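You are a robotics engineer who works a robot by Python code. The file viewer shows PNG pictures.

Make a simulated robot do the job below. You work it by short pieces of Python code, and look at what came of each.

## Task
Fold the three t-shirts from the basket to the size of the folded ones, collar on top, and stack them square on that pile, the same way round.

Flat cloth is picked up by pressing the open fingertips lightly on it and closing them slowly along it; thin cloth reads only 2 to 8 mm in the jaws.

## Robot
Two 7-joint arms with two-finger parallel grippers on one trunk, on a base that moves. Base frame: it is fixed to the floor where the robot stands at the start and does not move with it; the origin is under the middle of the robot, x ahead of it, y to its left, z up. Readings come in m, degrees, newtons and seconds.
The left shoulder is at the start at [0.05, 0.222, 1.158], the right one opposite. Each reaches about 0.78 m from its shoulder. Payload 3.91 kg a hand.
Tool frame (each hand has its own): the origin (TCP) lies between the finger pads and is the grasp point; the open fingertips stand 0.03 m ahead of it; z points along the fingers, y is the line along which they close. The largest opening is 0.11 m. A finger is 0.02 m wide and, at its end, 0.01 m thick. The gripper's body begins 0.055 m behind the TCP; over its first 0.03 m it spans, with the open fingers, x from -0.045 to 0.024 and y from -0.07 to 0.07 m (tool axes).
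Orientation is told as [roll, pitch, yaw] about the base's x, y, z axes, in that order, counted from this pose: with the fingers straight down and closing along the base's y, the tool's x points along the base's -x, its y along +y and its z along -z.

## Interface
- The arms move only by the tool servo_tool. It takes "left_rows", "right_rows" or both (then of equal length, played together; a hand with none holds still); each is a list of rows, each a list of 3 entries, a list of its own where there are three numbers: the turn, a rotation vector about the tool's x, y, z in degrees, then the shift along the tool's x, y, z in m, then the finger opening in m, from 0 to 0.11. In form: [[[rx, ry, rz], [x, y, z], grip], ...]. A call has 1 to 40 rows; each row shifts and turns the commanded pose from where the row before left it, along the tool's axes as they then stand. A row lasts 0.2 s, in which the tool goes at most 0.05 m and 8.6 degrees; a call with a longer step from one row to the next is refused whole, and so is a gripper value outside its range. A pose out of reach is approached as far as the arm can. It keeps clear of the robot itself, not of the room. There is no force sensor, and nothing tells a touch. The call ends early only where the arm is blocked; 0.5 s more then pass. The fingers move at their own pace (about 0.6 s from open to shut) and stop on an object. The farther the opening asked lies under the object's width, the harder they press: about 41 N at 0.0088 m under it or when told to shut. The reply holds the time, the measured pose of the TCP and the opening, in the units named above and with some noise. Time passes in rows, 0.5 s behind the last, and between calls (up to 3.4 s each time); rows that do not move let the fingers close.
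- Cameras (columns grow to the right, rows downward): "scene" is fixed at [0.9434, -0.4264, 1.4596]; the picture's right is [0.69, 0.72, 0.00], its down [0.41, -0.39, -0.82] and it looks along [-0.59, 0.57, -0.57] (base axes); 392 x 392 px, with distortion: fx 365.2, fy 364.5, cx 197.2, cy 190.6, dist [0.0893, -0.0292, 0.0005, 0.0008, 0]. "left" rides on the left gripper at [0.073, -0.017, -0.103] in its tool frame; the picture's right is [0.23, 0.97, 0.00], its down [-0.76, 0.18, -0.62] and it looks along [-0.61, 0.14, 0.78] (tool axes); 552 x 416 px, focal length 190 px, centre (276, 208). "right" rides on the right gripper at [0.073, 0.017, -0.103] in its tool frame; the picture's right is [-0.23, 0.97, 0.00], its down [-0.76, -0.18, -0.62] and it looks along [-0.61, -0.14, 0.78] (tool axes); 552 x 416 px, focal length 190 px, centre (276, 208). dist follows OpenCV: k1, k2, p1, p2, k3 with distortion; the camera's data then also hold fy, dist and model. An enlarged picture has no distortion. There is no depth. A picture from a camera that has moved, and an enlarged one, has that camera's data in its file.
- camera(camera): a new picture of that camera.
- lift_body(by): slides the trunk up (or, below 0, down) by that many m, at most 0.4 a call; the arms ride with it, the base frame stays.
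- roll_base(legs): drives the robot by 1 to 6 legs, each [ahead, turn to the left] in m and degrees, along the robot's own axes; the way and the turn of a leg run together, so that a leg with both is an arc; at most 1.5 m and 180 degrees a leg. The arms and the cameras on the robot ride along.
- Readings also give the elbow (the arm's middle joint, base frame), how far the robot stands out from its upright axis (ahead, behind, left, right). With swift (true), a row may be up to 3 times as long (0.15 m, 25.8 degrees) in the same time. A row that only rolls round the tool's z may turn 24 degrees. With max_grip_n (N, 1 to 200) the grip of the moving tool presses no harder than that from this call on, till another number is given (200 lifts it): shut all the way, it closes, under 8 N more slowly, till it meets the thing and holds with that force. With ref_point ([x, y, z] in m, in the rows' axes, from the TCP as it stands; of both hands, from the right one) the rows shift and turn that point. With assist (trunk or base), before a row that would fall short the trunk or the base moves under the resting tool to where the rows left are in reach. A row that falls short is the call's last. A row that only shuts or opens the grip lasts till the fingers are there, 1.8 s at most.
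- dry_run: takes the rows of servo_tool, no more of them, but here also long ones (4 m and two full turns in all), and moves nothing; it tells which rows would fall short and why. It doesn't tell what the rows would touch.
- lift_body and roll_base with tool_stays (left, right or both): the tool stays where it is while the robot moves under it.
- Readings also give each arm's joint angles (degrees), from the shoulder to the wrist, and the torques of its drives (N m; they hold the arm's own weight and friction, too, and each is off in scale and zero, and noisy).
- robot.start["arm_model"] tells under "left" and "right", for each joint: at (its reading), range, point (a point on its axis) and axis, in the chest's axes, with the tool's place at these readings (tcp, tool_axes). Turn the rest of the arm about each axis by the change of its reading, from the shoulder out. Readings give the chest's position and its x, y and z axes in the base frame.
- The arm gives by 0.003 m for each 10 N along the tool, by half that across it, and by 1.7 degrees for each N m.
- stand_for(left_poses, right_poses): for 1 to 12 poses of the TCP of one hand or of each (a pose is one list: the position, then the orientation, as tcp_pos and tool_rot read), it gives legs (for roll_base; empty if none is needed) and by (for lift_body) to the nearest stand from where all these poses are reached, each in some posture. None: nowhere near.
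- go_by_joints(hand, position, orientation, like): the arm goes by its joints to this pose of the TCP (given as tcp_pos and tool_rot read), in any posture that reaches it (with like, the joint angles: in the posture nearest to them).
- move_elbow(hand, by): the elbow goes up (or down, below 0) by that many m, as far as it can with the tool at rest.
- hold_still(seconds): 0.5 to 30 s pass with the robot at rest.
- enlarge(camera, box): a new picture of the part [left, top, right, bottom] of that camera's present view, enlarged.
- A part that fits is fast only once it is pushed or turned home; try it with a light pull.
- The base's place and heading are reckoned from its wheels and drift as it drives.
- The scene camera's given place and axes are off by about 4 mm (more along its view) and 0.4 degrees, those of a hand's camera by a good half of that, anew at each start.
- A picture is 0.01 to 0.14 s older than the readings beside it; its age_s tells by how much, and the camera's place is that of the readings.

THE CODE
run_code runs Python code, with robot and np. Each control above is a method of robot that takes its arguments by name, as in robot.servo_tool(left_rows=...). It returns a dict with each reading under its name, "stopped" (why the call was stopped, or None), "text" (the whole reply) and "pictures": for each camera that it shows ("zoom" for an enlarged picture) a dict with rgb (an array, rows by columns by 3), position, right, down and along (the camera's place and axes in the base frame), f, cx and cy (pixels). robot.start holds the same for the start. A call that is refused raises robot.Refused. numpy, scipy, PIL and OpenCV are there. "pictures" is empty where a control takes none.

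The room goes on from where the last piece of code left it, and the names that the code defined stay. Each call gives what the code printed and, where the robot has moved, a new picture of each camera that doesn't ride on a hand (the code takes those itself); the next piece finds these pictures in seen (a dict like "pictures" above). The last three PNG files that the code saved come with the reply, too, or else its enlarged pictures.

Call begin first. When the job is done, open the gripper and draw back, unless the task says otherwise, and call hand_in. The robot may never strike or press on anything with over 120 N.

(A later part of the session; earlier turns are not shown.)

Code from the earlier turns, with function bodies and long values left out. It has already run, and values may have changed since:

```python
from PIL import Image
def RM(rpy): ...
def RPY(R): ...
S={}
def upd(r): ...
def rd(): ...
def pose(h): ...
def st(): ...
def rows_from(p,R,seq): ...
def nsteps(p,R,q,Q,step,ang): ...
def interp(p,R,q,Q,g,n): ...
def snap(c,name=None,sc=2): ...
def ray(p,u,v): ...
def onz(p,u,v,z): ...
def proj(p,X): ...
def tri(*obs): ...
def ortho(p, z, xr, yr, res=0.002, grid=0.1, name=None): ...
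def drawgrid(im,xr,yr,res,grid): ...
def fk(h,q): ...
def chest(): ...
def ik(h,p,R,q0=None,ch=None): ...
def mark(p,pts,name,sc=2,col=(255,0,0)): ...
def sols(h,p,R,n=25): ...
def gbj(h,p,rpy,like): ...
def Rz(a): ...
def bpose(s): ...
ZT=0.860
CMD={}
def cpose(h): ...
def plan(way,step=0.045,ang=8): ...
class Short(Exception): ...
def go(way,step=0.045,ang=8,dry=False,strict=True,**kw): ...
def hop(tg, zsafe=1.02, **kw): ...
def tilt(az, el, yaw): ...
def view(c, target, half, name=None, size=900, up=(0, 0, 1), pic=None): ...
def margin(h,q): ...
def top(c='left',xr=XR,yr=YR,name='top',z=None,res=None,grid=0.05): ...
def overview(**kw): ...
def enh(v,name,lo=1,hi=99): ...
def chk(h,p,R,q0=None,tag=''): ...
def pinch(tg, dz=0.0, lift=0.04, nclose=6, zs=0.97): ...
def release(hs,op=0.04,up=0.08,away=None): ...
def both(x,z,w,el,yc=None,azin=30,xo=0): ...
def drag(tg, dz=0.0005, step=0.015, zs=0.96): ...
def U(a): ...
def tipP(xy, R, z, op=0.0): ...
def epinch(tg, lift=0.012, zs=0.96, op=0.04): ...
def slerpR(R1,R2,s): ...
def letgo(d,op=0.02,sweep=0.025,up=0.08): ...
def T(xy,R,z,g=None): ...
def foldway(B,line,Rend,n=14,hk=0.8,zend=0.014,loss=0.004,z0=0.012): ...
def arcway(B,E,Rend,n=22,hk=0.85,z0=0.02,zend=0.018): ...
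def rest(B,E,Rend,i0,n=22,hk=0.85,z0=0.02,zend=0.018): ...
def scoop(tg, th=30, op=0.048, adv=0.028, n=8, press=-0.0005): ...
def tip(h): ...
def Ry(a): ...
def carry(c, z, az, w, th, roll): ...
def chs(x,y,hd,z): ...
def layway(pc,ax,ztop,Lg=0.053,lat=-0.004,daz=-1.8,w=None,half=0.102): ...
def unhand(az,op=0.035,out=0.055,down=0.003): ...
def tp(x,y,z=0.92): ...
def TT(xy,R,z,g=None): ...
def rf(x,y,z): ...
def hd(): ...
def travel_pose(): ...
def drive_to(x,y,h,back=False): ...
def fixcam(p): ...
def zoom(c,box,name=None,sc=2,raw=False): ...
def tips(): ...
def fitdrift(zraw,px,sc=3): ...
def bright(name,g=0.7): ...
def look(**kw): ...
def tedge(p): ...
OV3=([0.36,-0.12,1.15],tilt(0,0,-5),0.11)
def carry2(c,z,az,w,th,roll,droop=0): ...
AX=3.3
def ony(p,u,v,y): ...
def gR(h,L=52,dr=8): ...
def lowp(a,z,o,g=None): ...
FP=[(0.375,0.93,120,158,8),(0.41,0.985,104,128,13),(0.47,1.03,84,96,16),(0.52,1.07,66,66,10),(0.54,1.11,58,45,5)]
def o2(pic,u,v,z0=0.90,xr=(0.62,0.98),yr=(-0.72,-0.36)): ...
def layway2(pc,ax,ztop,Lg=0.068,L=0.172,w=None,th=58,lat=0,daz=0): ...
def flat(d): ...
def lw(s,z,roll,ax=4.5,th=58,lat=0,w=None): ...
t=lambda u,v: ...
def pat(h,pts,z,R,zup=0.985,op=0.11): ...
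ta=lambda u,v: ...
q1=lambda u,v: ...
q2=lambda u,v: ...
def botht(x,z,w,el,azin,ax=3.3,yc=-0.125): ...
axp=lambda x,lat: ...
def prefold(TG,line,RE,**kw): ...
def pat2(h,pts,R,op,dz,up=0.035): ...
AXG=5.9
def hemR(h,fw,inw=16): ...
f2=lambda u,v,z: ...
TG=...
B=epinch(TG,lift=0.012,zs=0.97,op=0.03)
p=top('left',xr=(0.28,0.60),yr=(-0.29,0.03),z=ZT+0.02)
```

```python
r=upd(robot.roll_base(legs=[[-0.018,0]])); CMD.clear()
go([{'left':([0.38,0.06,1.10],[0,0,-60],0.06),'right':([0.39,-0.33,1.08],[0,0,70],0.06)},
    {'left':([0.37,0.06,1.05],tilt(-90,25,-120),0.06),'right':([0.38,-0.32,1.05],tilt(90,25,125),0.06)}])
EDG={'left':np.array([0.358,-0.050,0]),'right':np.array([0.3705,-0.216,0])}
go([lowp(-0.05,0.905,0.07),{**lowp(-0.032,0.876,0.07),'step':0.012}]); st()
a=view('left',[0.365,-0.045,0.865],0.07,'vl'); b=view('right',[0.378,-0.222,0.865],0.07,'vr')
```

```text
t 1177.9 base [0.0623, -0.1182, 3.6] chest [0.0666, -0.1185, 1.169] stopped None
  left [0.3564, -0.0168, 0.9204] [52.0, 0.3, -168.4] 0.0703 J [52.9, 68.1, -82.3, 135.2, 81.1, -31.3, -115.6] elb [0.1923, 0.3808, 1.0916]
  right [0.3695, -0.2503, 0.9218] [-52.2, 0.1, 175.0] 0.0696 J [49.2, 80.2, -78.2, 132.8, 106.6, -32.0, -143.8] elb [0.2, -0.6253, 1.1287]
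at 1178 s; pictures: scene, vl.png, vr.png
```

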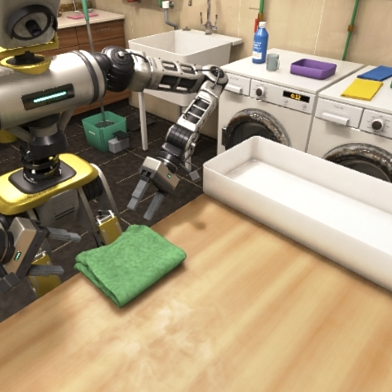

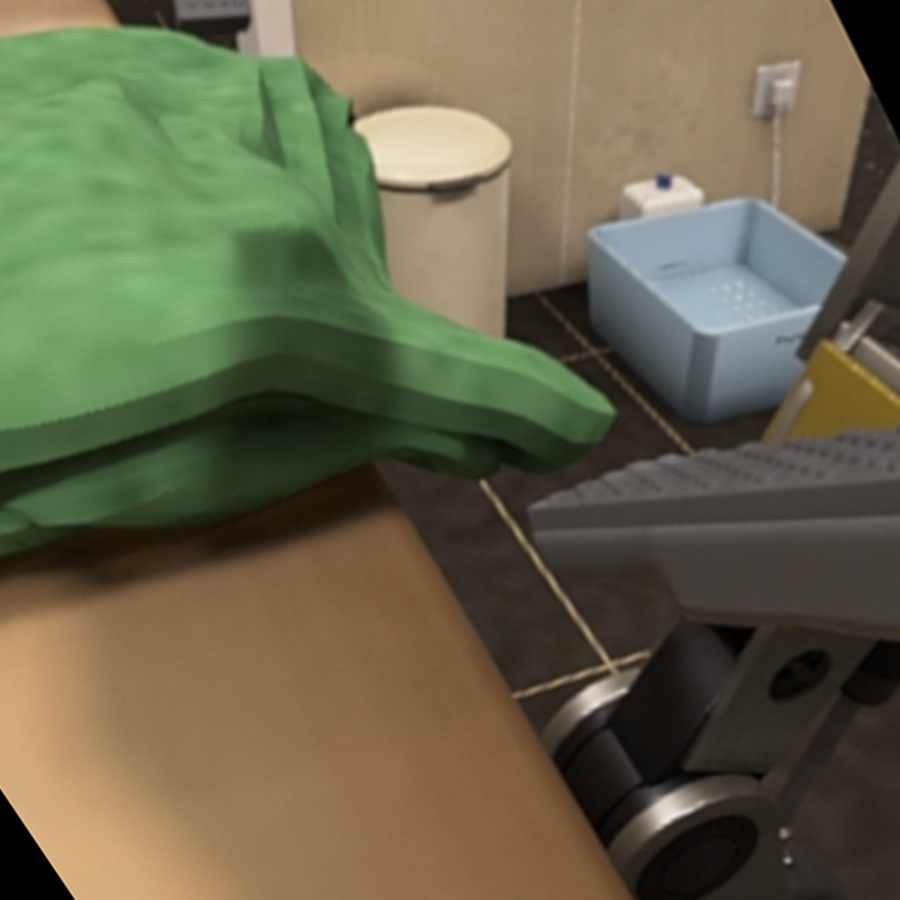

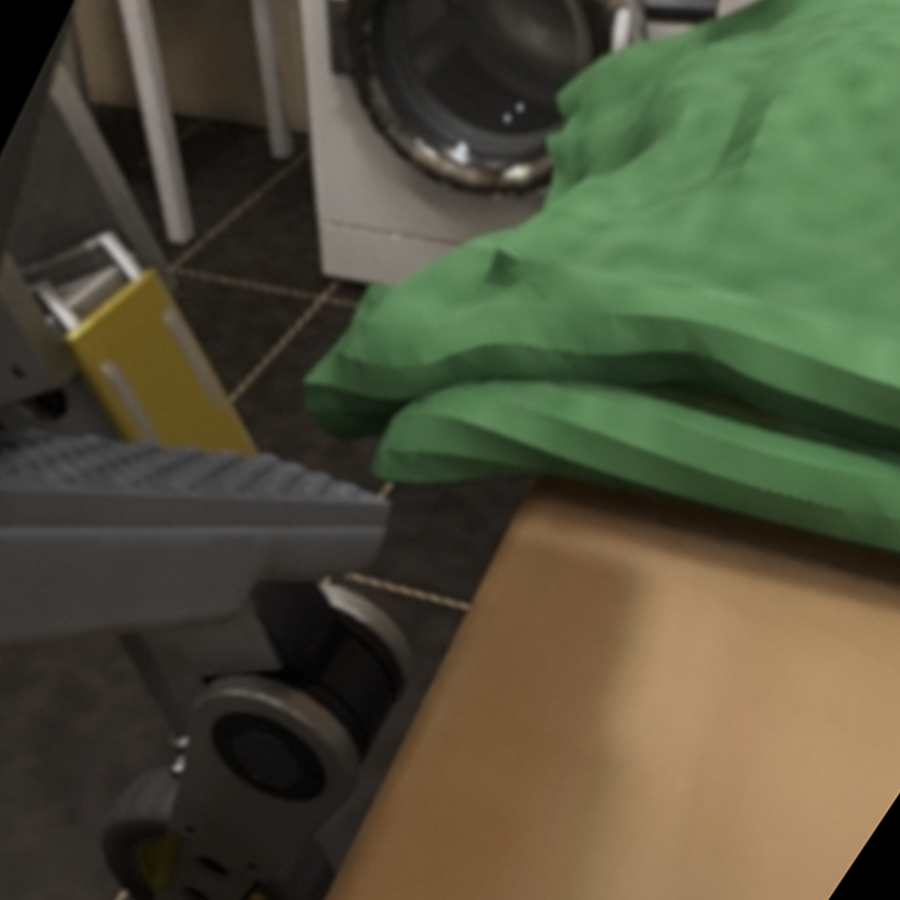

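```python
print('L edge',onz(a,375,465,ZT).round(4),onz(a,550,760,ZT).round(4))
print('R edge',onz(b,533,482,ZT).round(4),onz(b,385,780,ZT).round(4))
ot=lambda u,v:o2(p,u,v,ZT+0.02,xr=(0.28,0.60),yr=(-0.29,0.03))
print('hemL',tri(ot(280,833),(a,612,415)),'lowR',tri(ot(780,748),(b,378,468)),'hemR',tri(ot(733,814),(b,308,382)))
for n,(u,v) in dict(low=(495,465),lowb=(470,478),side=(300,470),top=(390,330)).items(): print('L',n,ony(a,u,v,-0.050).round(4),ony(a,u,v,-0.06).round(4))
for n,(u,v) in dict(low=(378,468),top=(520,340),pleat=(500,255)).items(): print('R',n,ony(b,u,v,-0.222).round(4),ony(b,u,v,-0.21).round(4),ony(b,u,v,-0.19).round(4))
```

```text
L edge [ 0.3749 -0.0533  0.86  ] [0.3703 0.0094 0.86  ]
R edge [ 0.3908 -0.2182  0.86  ] [ 0.3944 -0.2773  0.86  ]
hemL (array([ 0.334 , -0.0549,  0.8598]), [2.4, 10.0]) lowR (array([ 0.3653, -0.2241,  0.8587]), [1.5, 6.6]) hemR (array([ 0.343 , -0.2079,  0.8592]), [1.8, 6.9])
L low [ 0.3554 -0.05    0.8576] [ 0.3515 -0.06    0.8493]
L lowb [ 0.3597 -0.05    0.8559] [ 0.3561 -0.06    0.8475]
L side [ 0.3876 -0.05    0.8646] [ 0.386  -0.06    0.8567]
L top [ 0.3724 -0.05    0.8867] [ 0.3698 -0.06    0.8805]
R low [ 0.3653 -0.222   0.8573] [ 0.3588 -0.21    0.8464] [ 0.3478 -0.19    0.8283]
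R top [ 0.3889 -0.222   0.8879] [ 0.3846 -0.21    0.8799] [ 0.3774 -0.19    0.8666]
R pleat [ 0.3856 -0.222   0.9004] [ 0.3809 -0.21    0.8936] [ 0.3732 -0.19    0.8823]
at 1178 s; pictures: none, as the robot has not moved
```

```python
EDG={'left':np.array([0.3602,-0.052,0]),'right':np.array([0.3728,-0.215,0])}
go([{**lowp(-0.03,0.866,0.076),'step':0.008},{**lowp(-0.024,0.848,0.076),'step':0.005},{**lowp(-0.016,0.836,0.076),'step':0.006}])
a=view('left',[0.362,-0.045,0.858],0.06,'vl'); b=view('right',[0.377,-0.225,0.858],0.06,'vr')
```

```text
at 1180 s; pictures: scene, vl.png, vr.png
```

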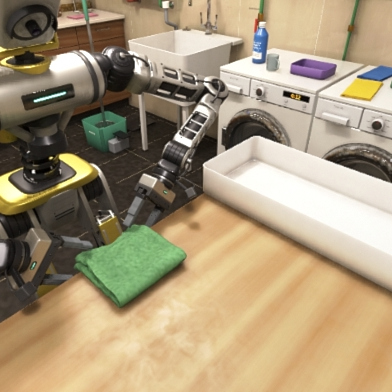

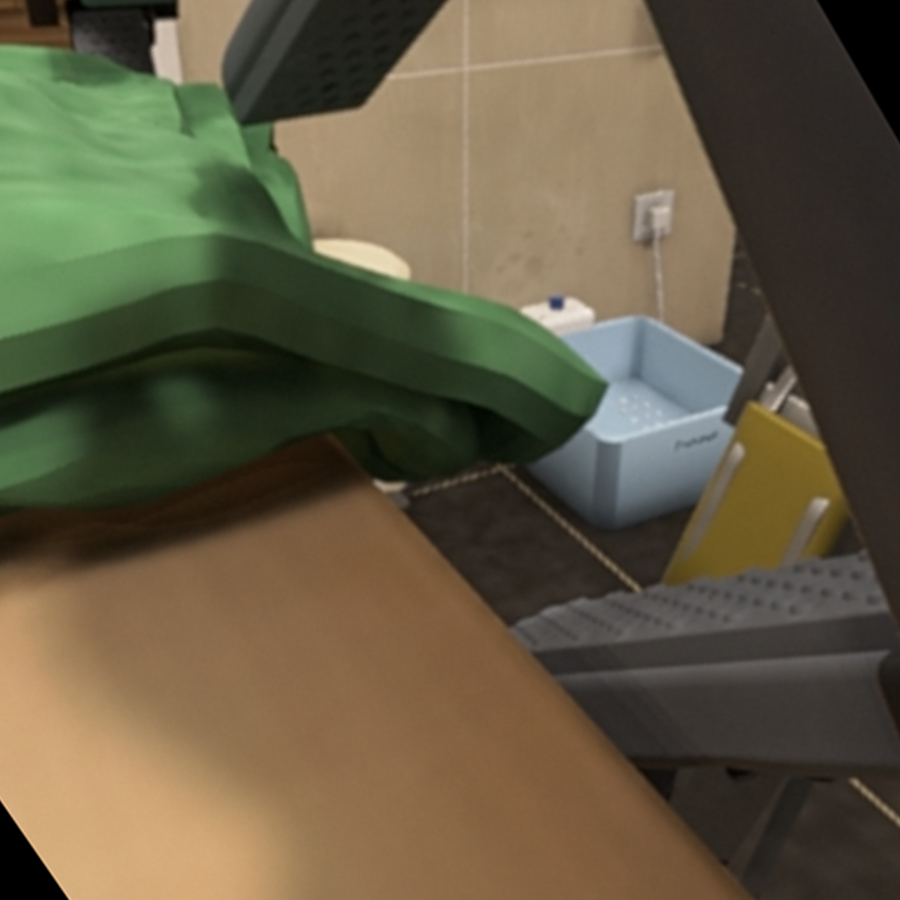

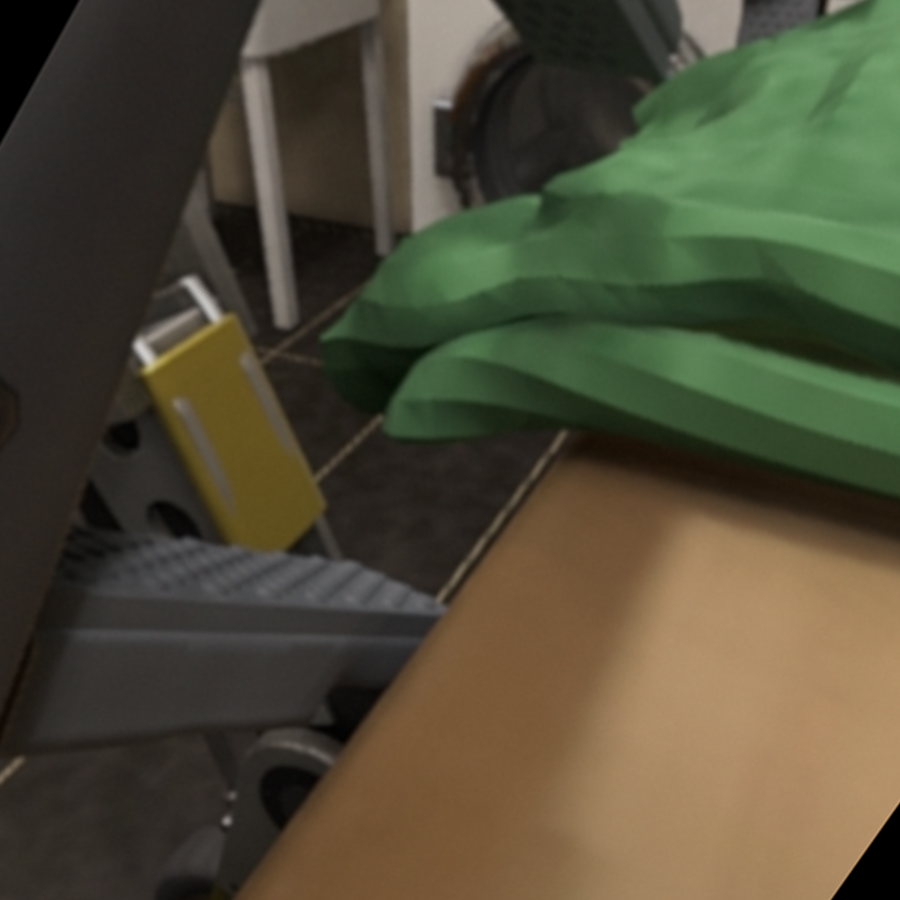

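```python
go([{**lowp(-0.006,0.832,0.076),'step':0.006},{**lowp(0.018,0.832,0.074),'step':0.007},{**lowp(0.027,0.844,0.056),'n':4,'slowgrip':1}])
a0=view('left',[0.362,-0.06,0.862],0.06); b0=view('right',[0.377,-0.205,0.862],0.06)
go([{**lowp(0.027,0.855,0.030),'n':4,'slowgrip':1},{**lowp(0.027,0.859,0.006,0.0),'n':5,'slowgrip':1},{'left':(None,),'right':(None,),'n':3}])
print(S['left_grip_width'],S['right_grip_width'],tip('left'),tip('right'))
go([{h:(cpose(h)[0]+[0,0,0.03],) for h in('left','right')}],step=0.01); st()
a=view('left',[0.37,-0.07,0.885],0.06); b=view('right',[0.38,-0.195,0.885],0.06)
Image.fromarray(np.hstack([a0['rgb'],b0['rgb']])).resize((1400,700)).save('v0.png'); Image.fromarray(np.hstack([a['rgb'],b['rgb']])).resize((1400,700)).save('v1.png')
c=view('scene',[0.41,-0.14,0.88],0.14,'sc')
```

```text
0.0085 0.007 [ 0.3621 -0.0808  0.8614] [ 0.3714 -0.1862  0.8614]
t 1186.4 base [0.0623, -0.1182, 3.6] chest [0.0645, -0.1194, 1.1689] stopped None
  left [0.3579, -0.0592, 0.908] [52.6, 0.0, -169.1] 0.008 J [49.7, 58.3, -81.8, 133.2, 67.4, -33.3, -103.5] elb [0.2224, 0.3554, 1.0623]
  right [0.3668, -0.2085, 0.9108] [-52.8, -0.3, 175.6] 0.0067 J [50.8, 71.5, -82.5, 133.0, 91.0, -29.3, -128.5] elb [0.23, -0.61, 1.1026]
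at 1187 s; pictures: scene, v0.png, v1.png, sc.png
```

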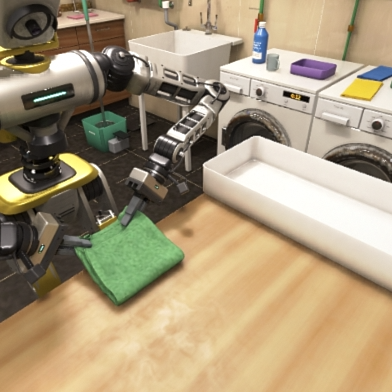

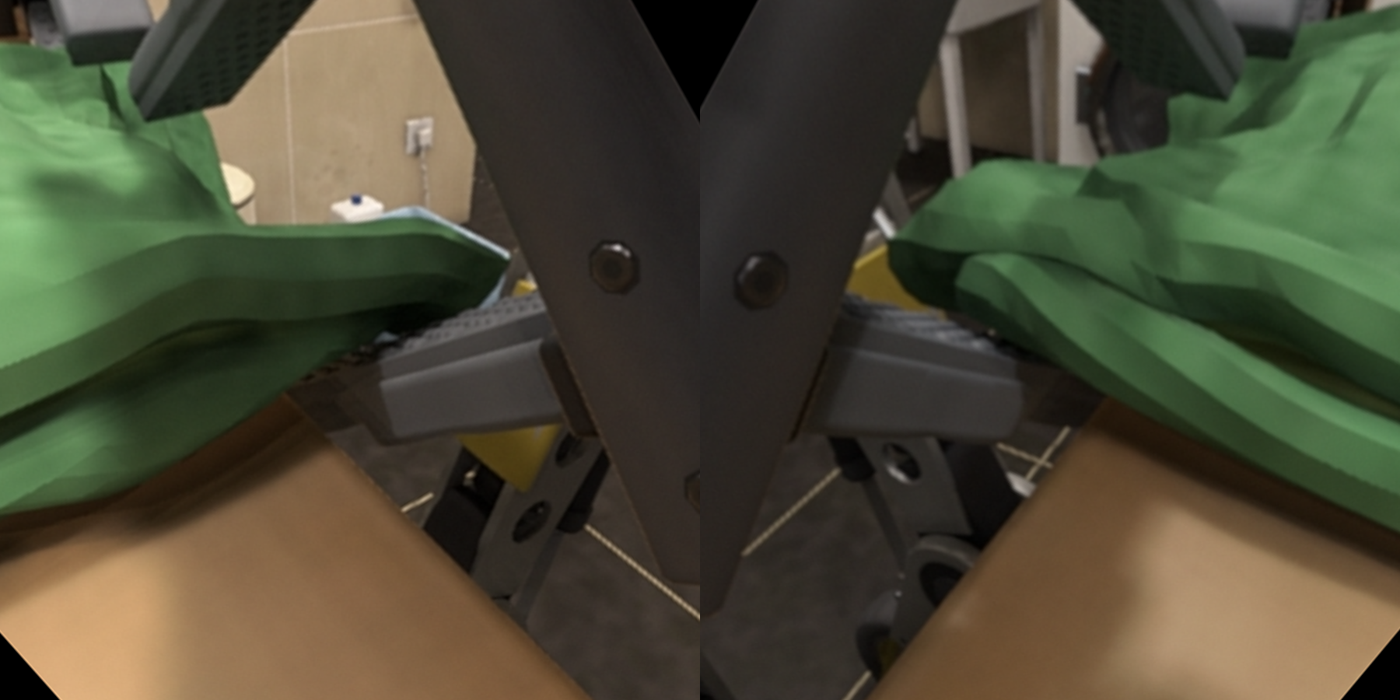

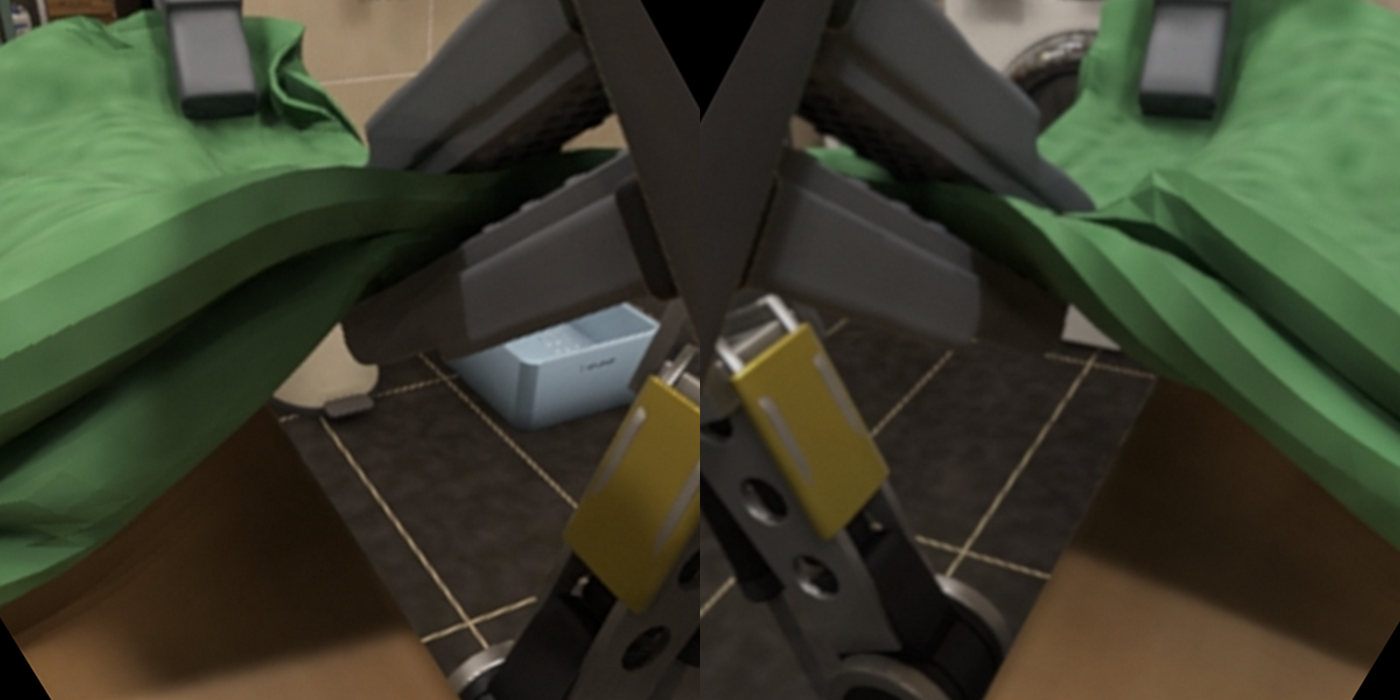

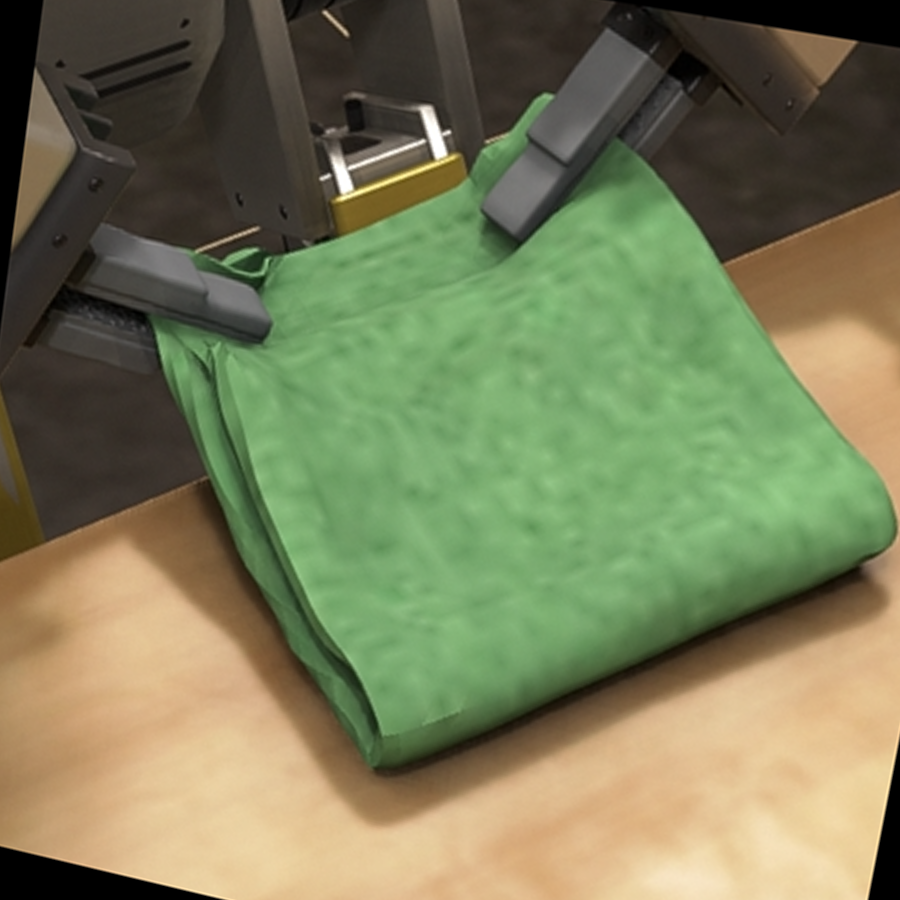

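```python
WB=0.108
way=[carry2([x,-0.1335+(x-0.365)*0.058],z,AX,WB,th,ro,dr) for x,z,th,ro,dr in FP]
go(way,step=0.018,ang=5.5,dry=True)
go(way,step=0.018,ang=5.5); st()
c=view('scene',[0.53,-0.12,1.04],0.17,'sc')
a=view('left',[0.50,-0.12,1.04],0.12,'vl'); b=view('right',[0.50,-0.12,1.04],0.12,'vr')
```

```text
every row is in reach (rows 29)
t 1192.9 base [0.0623, -0.1181, 3.6] chest [0.0653, -0.1186, 1.1682] stopped None
  left [0.526, -0.0452, 1.122] [-53.2, -45.1, -3.6] 0.0075 J [110.1, 51.9, -108.0, 113.5, 126.8, -20.7, 9.7] elb [0.2773, 0.3396, 1.2303]
  right [0.5322, -0.2015, 1.1253] [53.6, -45.1, 10.2] 0.0064 J [103.5, 62.4, -99.2, 112.8, 132.4, -31.4, -1.2] elb [0.2928, -0.5834, 1.2]
at 1194 s; pictures: scene, sc.png, vl.png, vr.png
```

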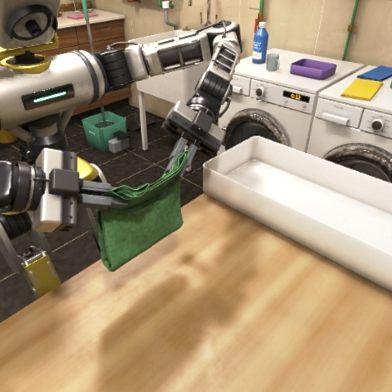

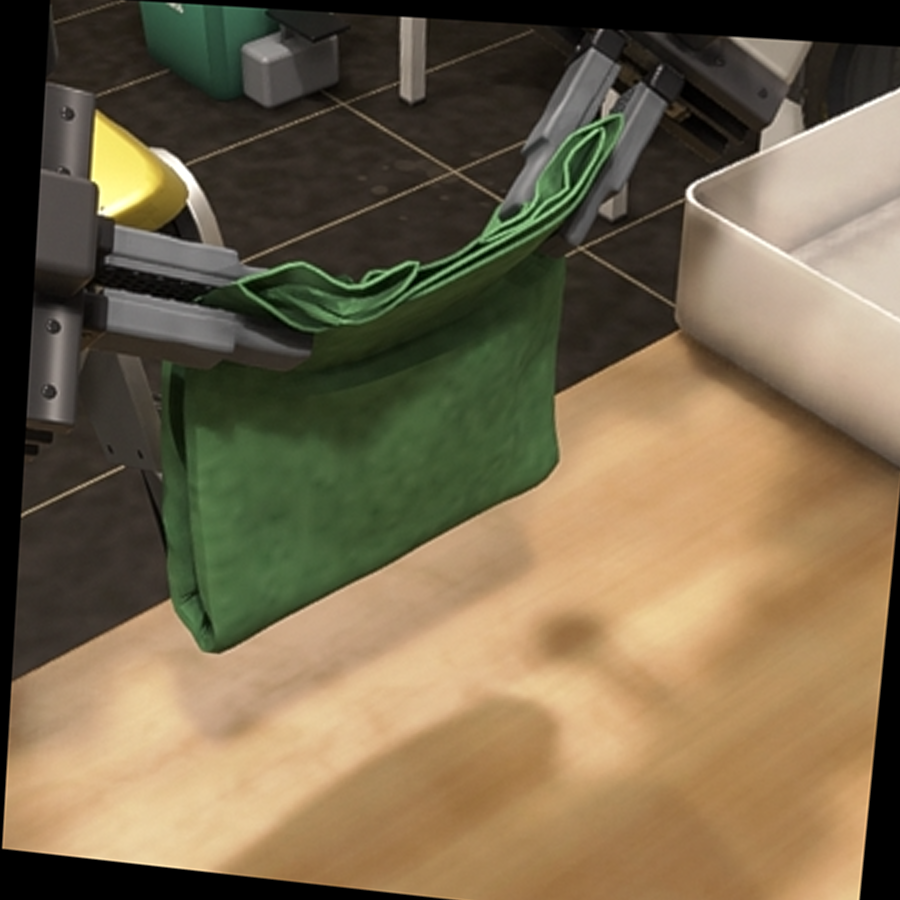

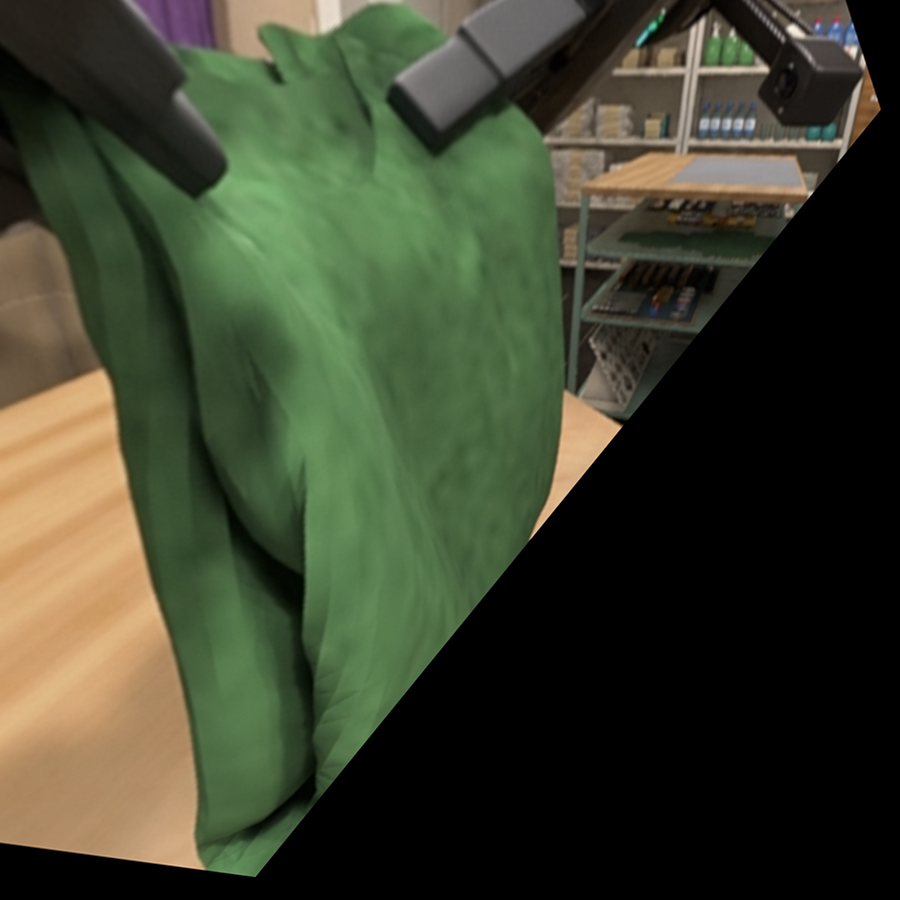

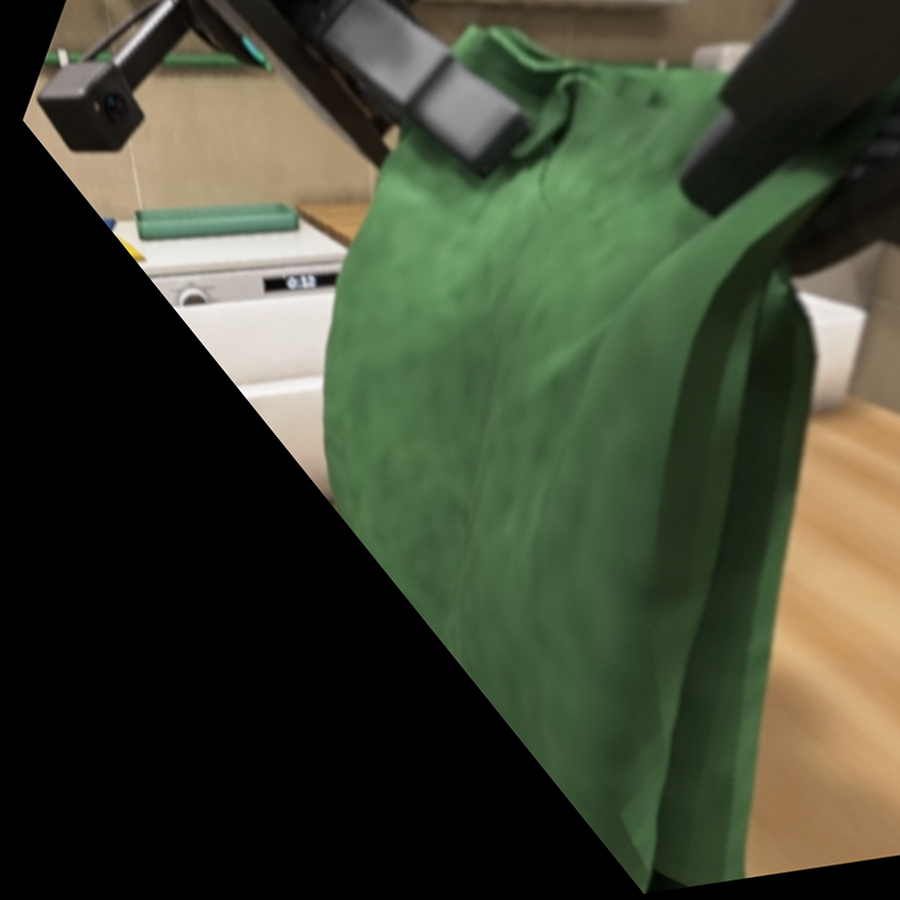

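```python
r=upd(robot.lift_body(by=0.066)); CMD.clear()
r=upd(robot.roll_base(legs=[[-0.062,0]])); CMD.clear(); print(r['stopped'])
drive_to(0.245,-0.830,None); st()
r=upd(robot.move_elbow(hand='right',by=-0.08)); CMD.clear(); st()
print([l for l in r['text'].split('\n') if 'stands' in l])
```

```text
None
t 1203.6 base [0.2436, -0.8039, -70.8] chest [0.2404, -0.8059, 1.233] stopped None
  left [0.4383, -1.2288, 1.1853] [-53.5, -44.9, -77.7] 0.0074 J [109.3, 51.7, -106.9, 113.2, 126.8, -21.2, 9.6] elb [0.7422, -0.8867, 1.2932]
  right [0.2939, -1.2776, 1.1877] [53.8, -44.9, -63.5] 0.0064 J [103.2, 62.2, -98.8, 112.7, 132.9, -31.5, -1.6] elb [-0.1405, -1.1528, 1.266]
t 1205.0 base [0.2419, -0.8052, -70.7] chest [0.2403, -0.8033, 1.2358] stopped None
  left [0.4367, -1.2277, 1.1868] [-53.5, -45.1, -77.6] 0.0074 J [109.1, 51.6, -107.2, 113.3, 126.1, -20.7, 9.9] elb [0.7363, -0.8835, 1.295]
  right [0.2938, -1.2774, 1.1887] [54.0, -45.0, -63.3] 0.0064 J [68.6, 58.3, -57.0, 112.6, 110.3, -46.3, 12.4] elb [-0.1294, -1.1578, 1.1805]
['stands out: [0.5, 0.293, 0.51, 0.538]']
at 1205 s; pictures: scene
```

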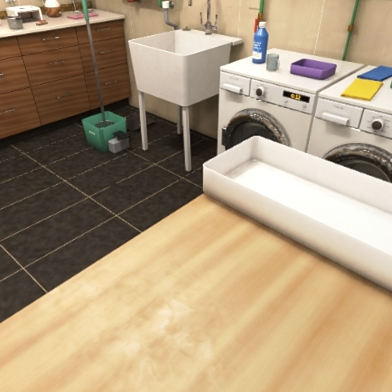

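```python
drive_to(0.392,-0.826,2.7); st()
r=upd(robot.lift_body(by=-0.015)); CMD.clear()
go([carry([0.78,-0.68],1.18,4,WB,56,36),carry([0.72,-0.60],1.165,5,WB,54,28)],step=0.02,ang=5); st()
pl=top('left',xr=(0.62,0.98),yr=(-0.72,-0.36),z=0.90,name='tl'); pr=top('right',xr=(0.62,0.98),yr=(-0.72,-0.36),z=0.90,name='tr')
```

```text
t 1210.5 base [0.3905, -0.8224, 3.3] chest [0.3893, -0.8265, 1.2352] stopped None
  left [0.8496, -0.7562, 1.1858] [-53.5, -45.1, -4.0] 0.0076 J [108.9, 51.6, -107.0, 113.3, 126.0, -20.7, 9.8] elb [0.6071, -0.3693, 1.2926]
  right [0.8563, -0.9063, 1.1893] [53.9, -44.9, 10.2] 0.0064 J [68.9, 58.4, -57.2, 112.7, 110.0, -46.3, 12.9] elb [0.6281, -1.2816, 1.1864]
t 1215.1 base [0.3904, -0.8224, 3.3] chest [0.3892, -0.8256, 1.2176] stopped None
  left [0.7052, -0.5228, 1.18] [-54.2, -27.8, 4.8] 0.0077 J [115.3, 102.7, -98.6, 122.4, 138.7, -66.9, 5.2] elb [0.3739, -0.3111, 1.196]
  right [0.7185, -0.6765, 1.1821] [54.2, -28.3, 5.5] 0.0064 J [84.0, 17.7, -71.5, 122.5, 62.2, -56.7, 92.6] elb [0.7431, -1.1053, 1.1924]
at 1215 s; pictures: scene, tl.png, tr.png
```

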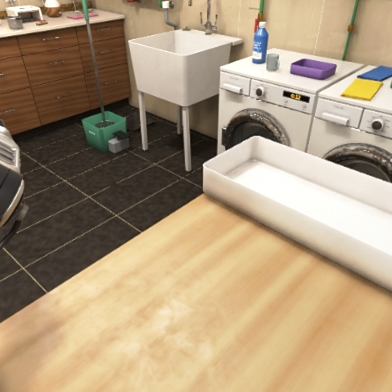

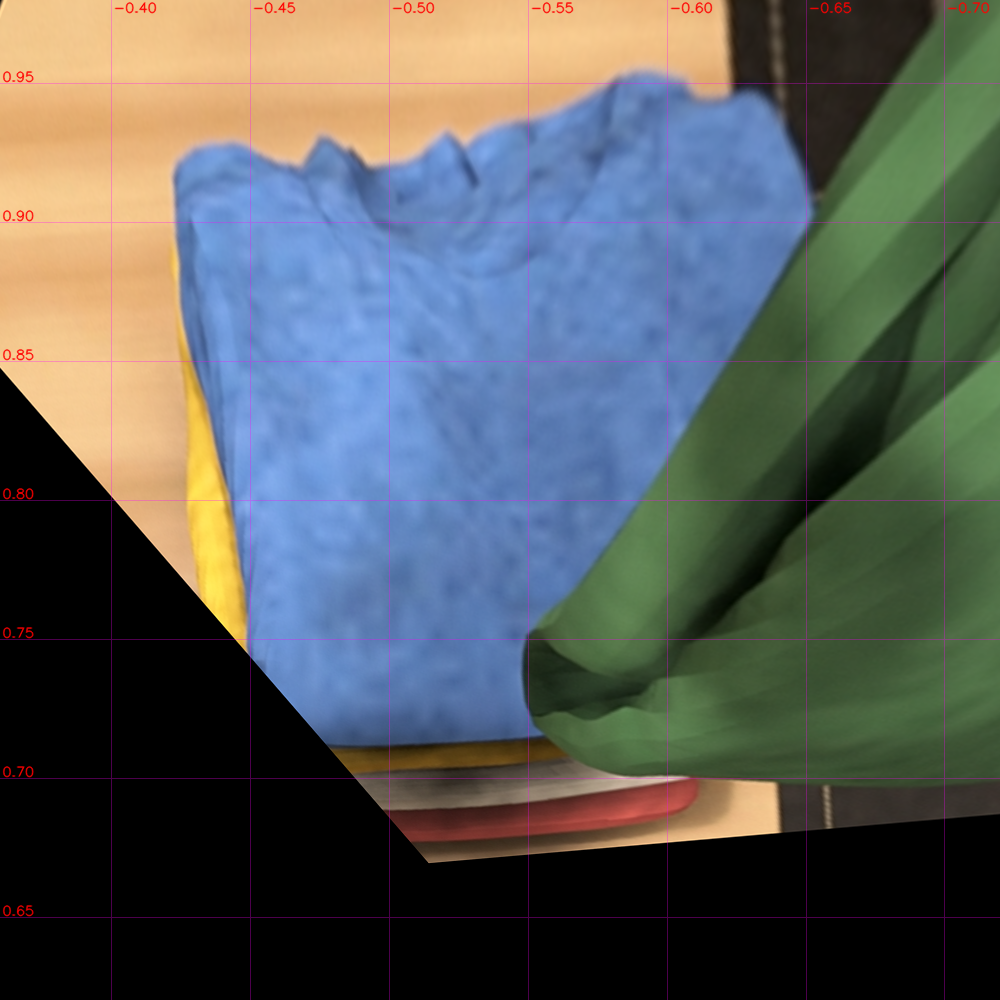

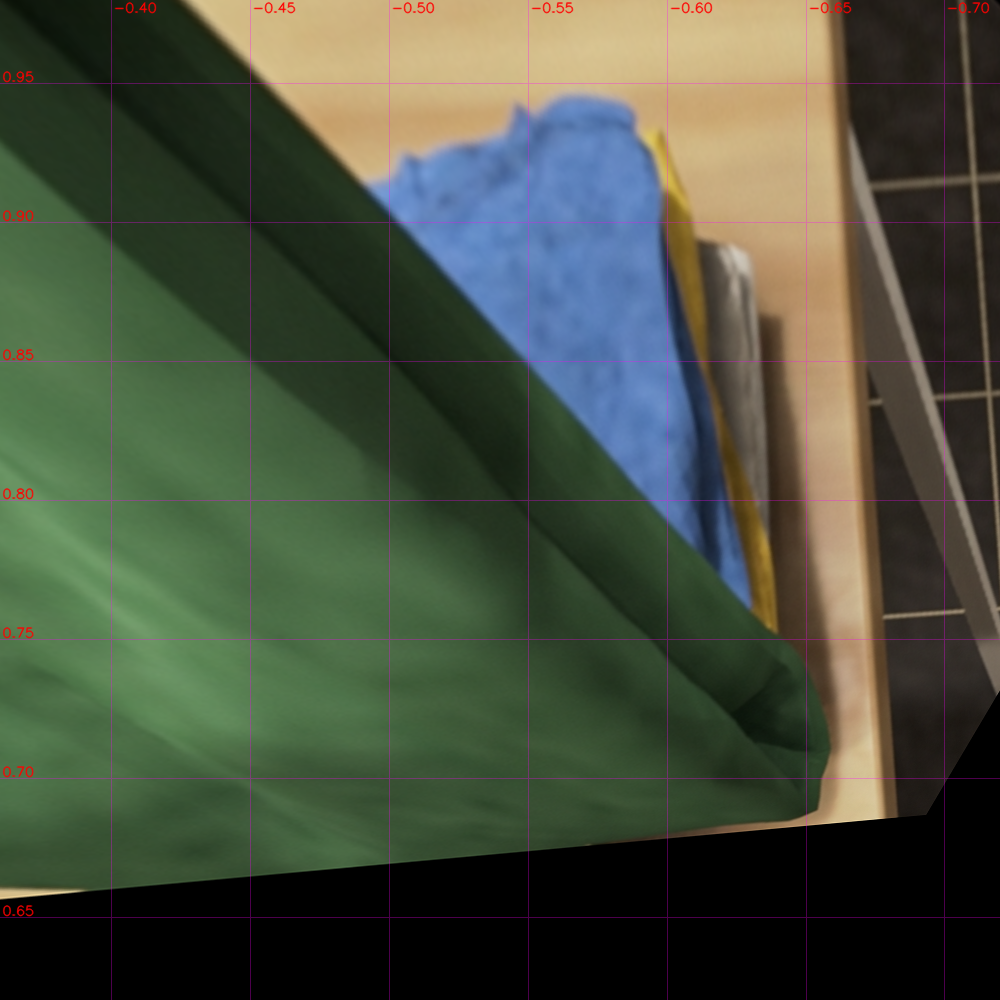

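```python
for n,o,z in [('white near',o2(pl,450,808),0.882),('red near',o2(pl,450,840),0.866),('white FR',o2(pr,748,252),0.884),('white right',o2(pr,768,480),0.883),('table R1',o2(pr,832,50),0.86),('table R2',o2(pr,884,800),0.86)]:
    print(n,onz(*o,z).round(4))
print('blue notch',tri(o2(pl,447,133),o2(pr,405,157)),'collar R',tri(o2(pl,618,78),o2(pr,518,105)))
for z in (0.995,1.005,1.015):
    A=onz(*o2(pl,528,680),z); Bq=onz(*o2(pr,826,755),z); m=(A+Bq)/2; g=(tip('left')+tip('right'))/2
    print(z,A.round(3),Bq.round(3),'w',np.linalg.norm(A-Bq).round(3),'along',((m-g)@U(5)).round(3),'lat',((m-g)@U(95)).round(3),'az',np.degrees(np.arctan2((A-Bq)[1],(A-Bq)[0]))-90)
```

```text
white near [ 0.6943 -0.5256  0.882 ]
red near [ 0.6862 -0.5289  0.866 ]
white FR [ 0.9029 -0.6226  0.884 ]
white right [ 0.8172 -0.6298  0.883 ]
table R1 [ 1.0053 -0.6467  0.86  ]
table R2 [ 0.7007 -0.6678  0.86  ]
blue notch (array([ 0.9111, -0.5175,  0.9163]), [2.3, 2.2]) collar R (array([ 0.9104, -0.5685,  0.9339]), [1.8, 2.0])
0.995 [ 0.694 -0.522  0.995] [ 0.683 -0.688  0.995] w 0.167 along -0.032 lat -0.004 az -3.8302954795175594
1.005 [ 0.689 -0.519  1.005] [ 0.68  -0.692  1.005] w 0.173 along -0.036 lat -0.003 az -3.139757621121788
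1.015 [ 0.685 -0.516  1.015] [ 0.677 -0.695  1.015] w 0.179 along -0.039 lat -0.003 az -2.4963425926630975
at 1215 s; pictures: none, as the robot has not moved
```

```python
PC=np.array([0.796,-0.539])
def lw(s,z,roll,az=5.3,th=58,lat=0,w=None,ax=5.3):
    c=np.array([*PC,0])+U(ax)*(s-0.102)+U(ax+90)*lat; return carry(c,z,az,w or WB,th,roll)
go([lw(0.036,1.15,40,az=9,lat=0.002),lw(0.036,1.118,42,az=9,lat=0.002)],step=0.015,ang=5); st()
pl=top('left',xr=(0.62,0.98),yr=(-0.72,-0.36),z=0.943,name='tl'); pr=top('right',xr=(0.62,0.98),yr=(-0.72,-0.36),z=0.943,name='tr')
s1=snap('left'); s2=snap('right')
Image.fromarray(np.vstack([s1['rgb'][:260],s2['rgb'][:260]])).resize((1104,1040),Image.LANCZOS).save('both.png')
```

```text
t 1217.4 base [0.3904, -0.8224, 3.3] chest [0.3889, -0.8268, 1.2218] stopped None
  left [0.7077, -0.4677, 1.13] [-57.7, -41.9, 8.8] 0.0077 J [118.4, 113.1, -112.9, 117.2, 140.4, -62.8, -23.5] elb [0.3295, -0.3235, 1.1669]
  right [0.7303, -0.6238, 1.1292] [58.0, -41.6, 8.8] 0.0064 J [74.2, 11.6, -79.8, 115.2, 41.6, -45.1, 83.5] elb [0.7393, -1.0734, 1.1447]
at 1218 s; pictures: scene, tl.png, tr.png, both.png
```

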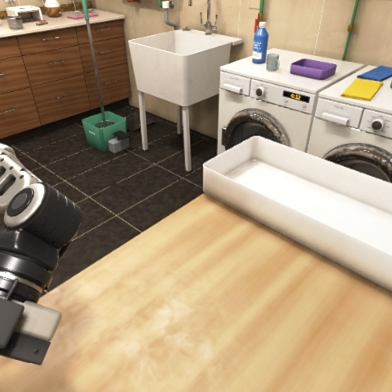

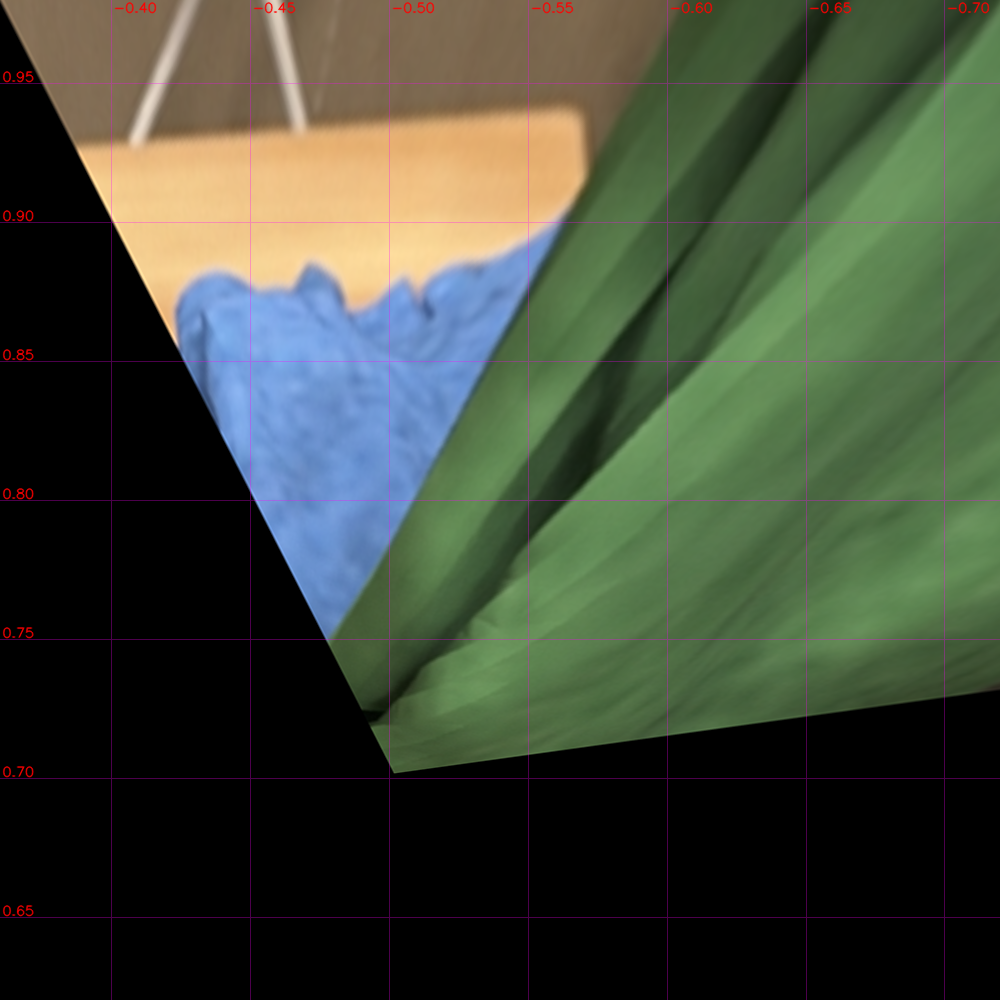

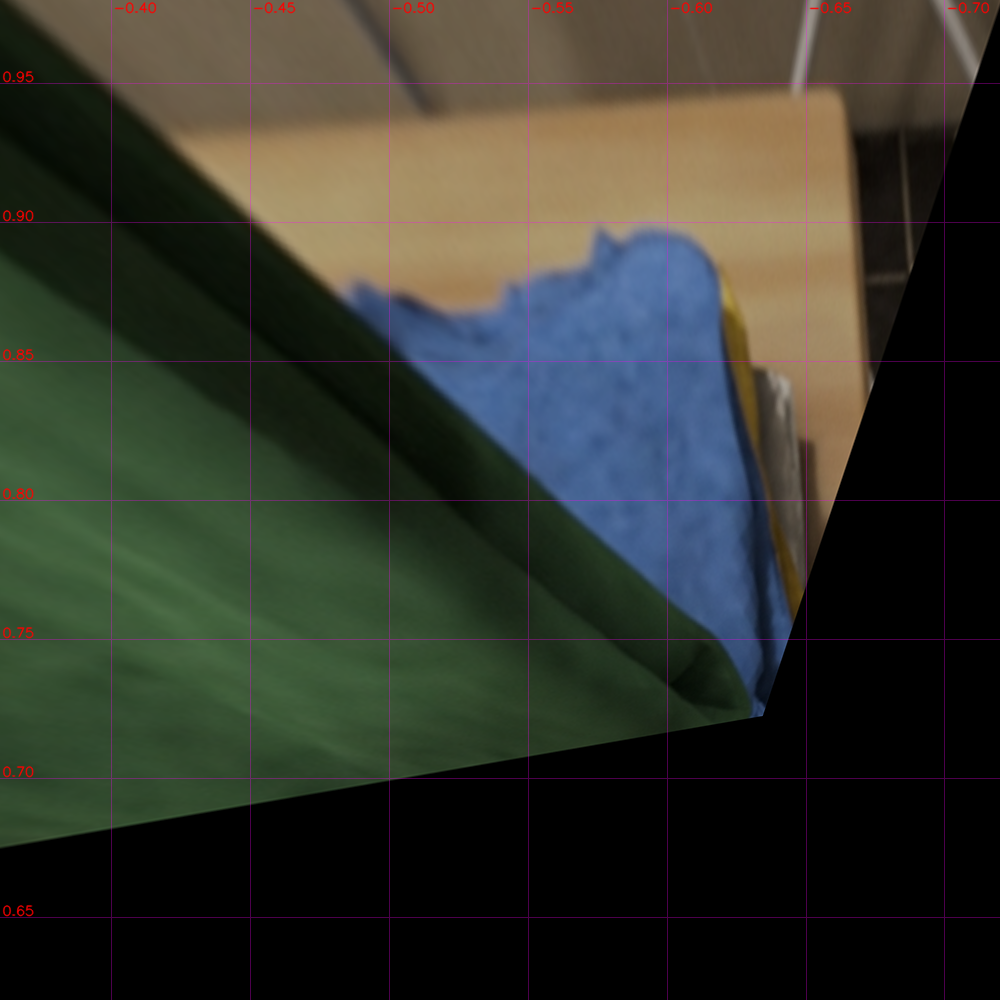

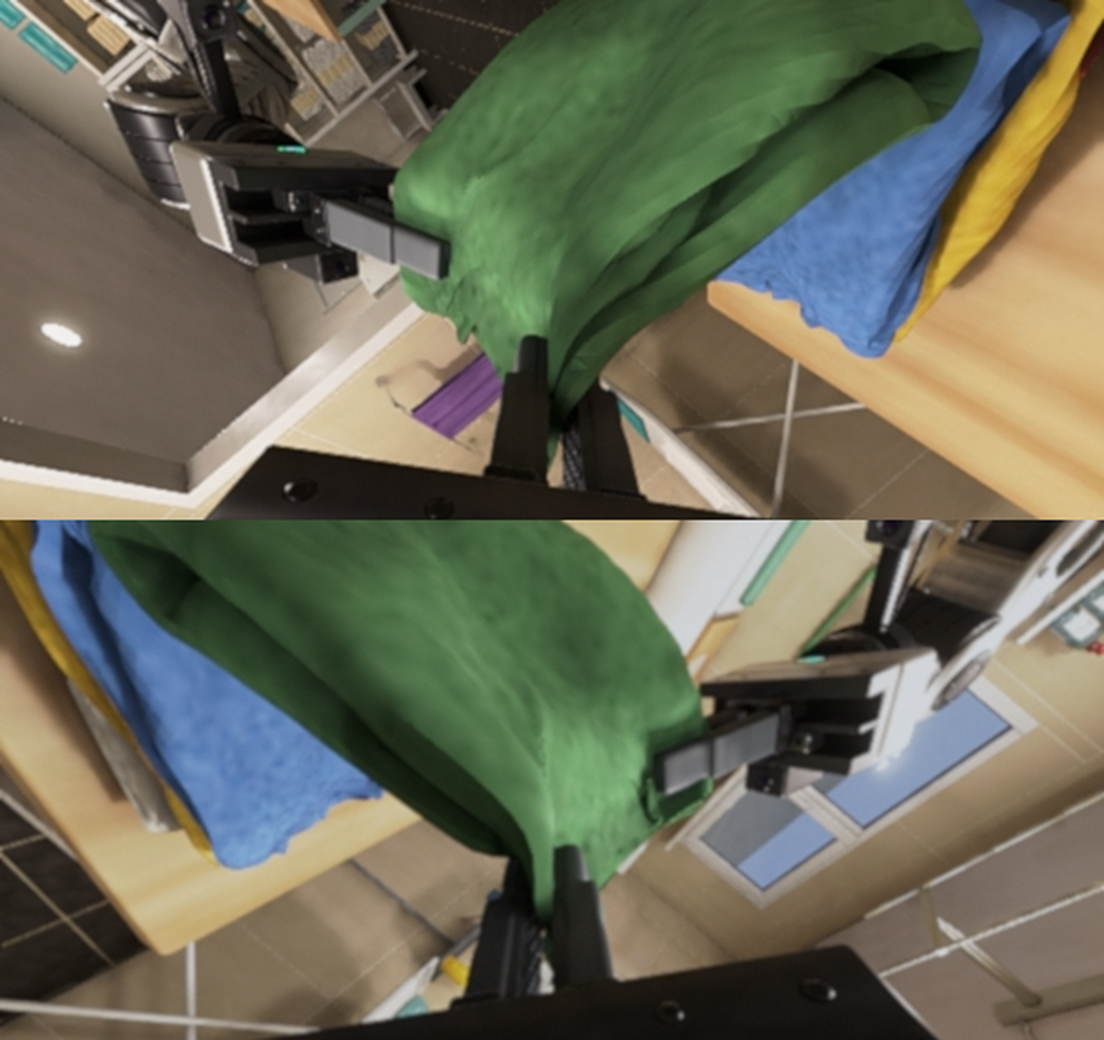

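```python
w=[lw(0.036,1.099,42,az=9,lat=0.003),lw(0.062,1.091,41,az=8,lat=0.003),lw(0.09,1.079,39,az=7,lat=0.003),lw(0.130,1.044,31,az=5.5,lat=0.002),lw(0.154,1.010,21,az=4,lat=0.001),lw(0.168,0.980,10,az=3,w=0.110)]
go(w,step=0.012,ang=4,dry=True)
go(w,step=0.012,ang=4); st()
s1=snap('left'); s2=snap('right')
Image.fromarray(np.vstack([s1['rgb'][:260],s2['rgb'][:260]])).resize((1104,1040),Image.LANCZOS).save('both.png')
```

```text
every row is in reach (rows 20)
t 1222.5 base [0.3904, -0.8224, 3.3] chest [0.3894, -0.8254, 1.2161] stopped None
  left [0.853, -0.4535, 0.9967] [-58.4, -9.9, 2.9] 0.0077 J [89.0, 63.2, -114.9, 63.3, 163.9, -75.3, -29.9] elb [0.5666, -0.3385, 1.2043]
  right [0.8618, -0.6127, 0.9943] [58.3, -10.1, 3.2] 0.0065 J [70.2, 4.9, -84.8, 70.8, 100.2, -32.9, 42.6] elb [0.7318, -1.0355, 1.1185]
at 1223 s; pictures: scene, both.png
```

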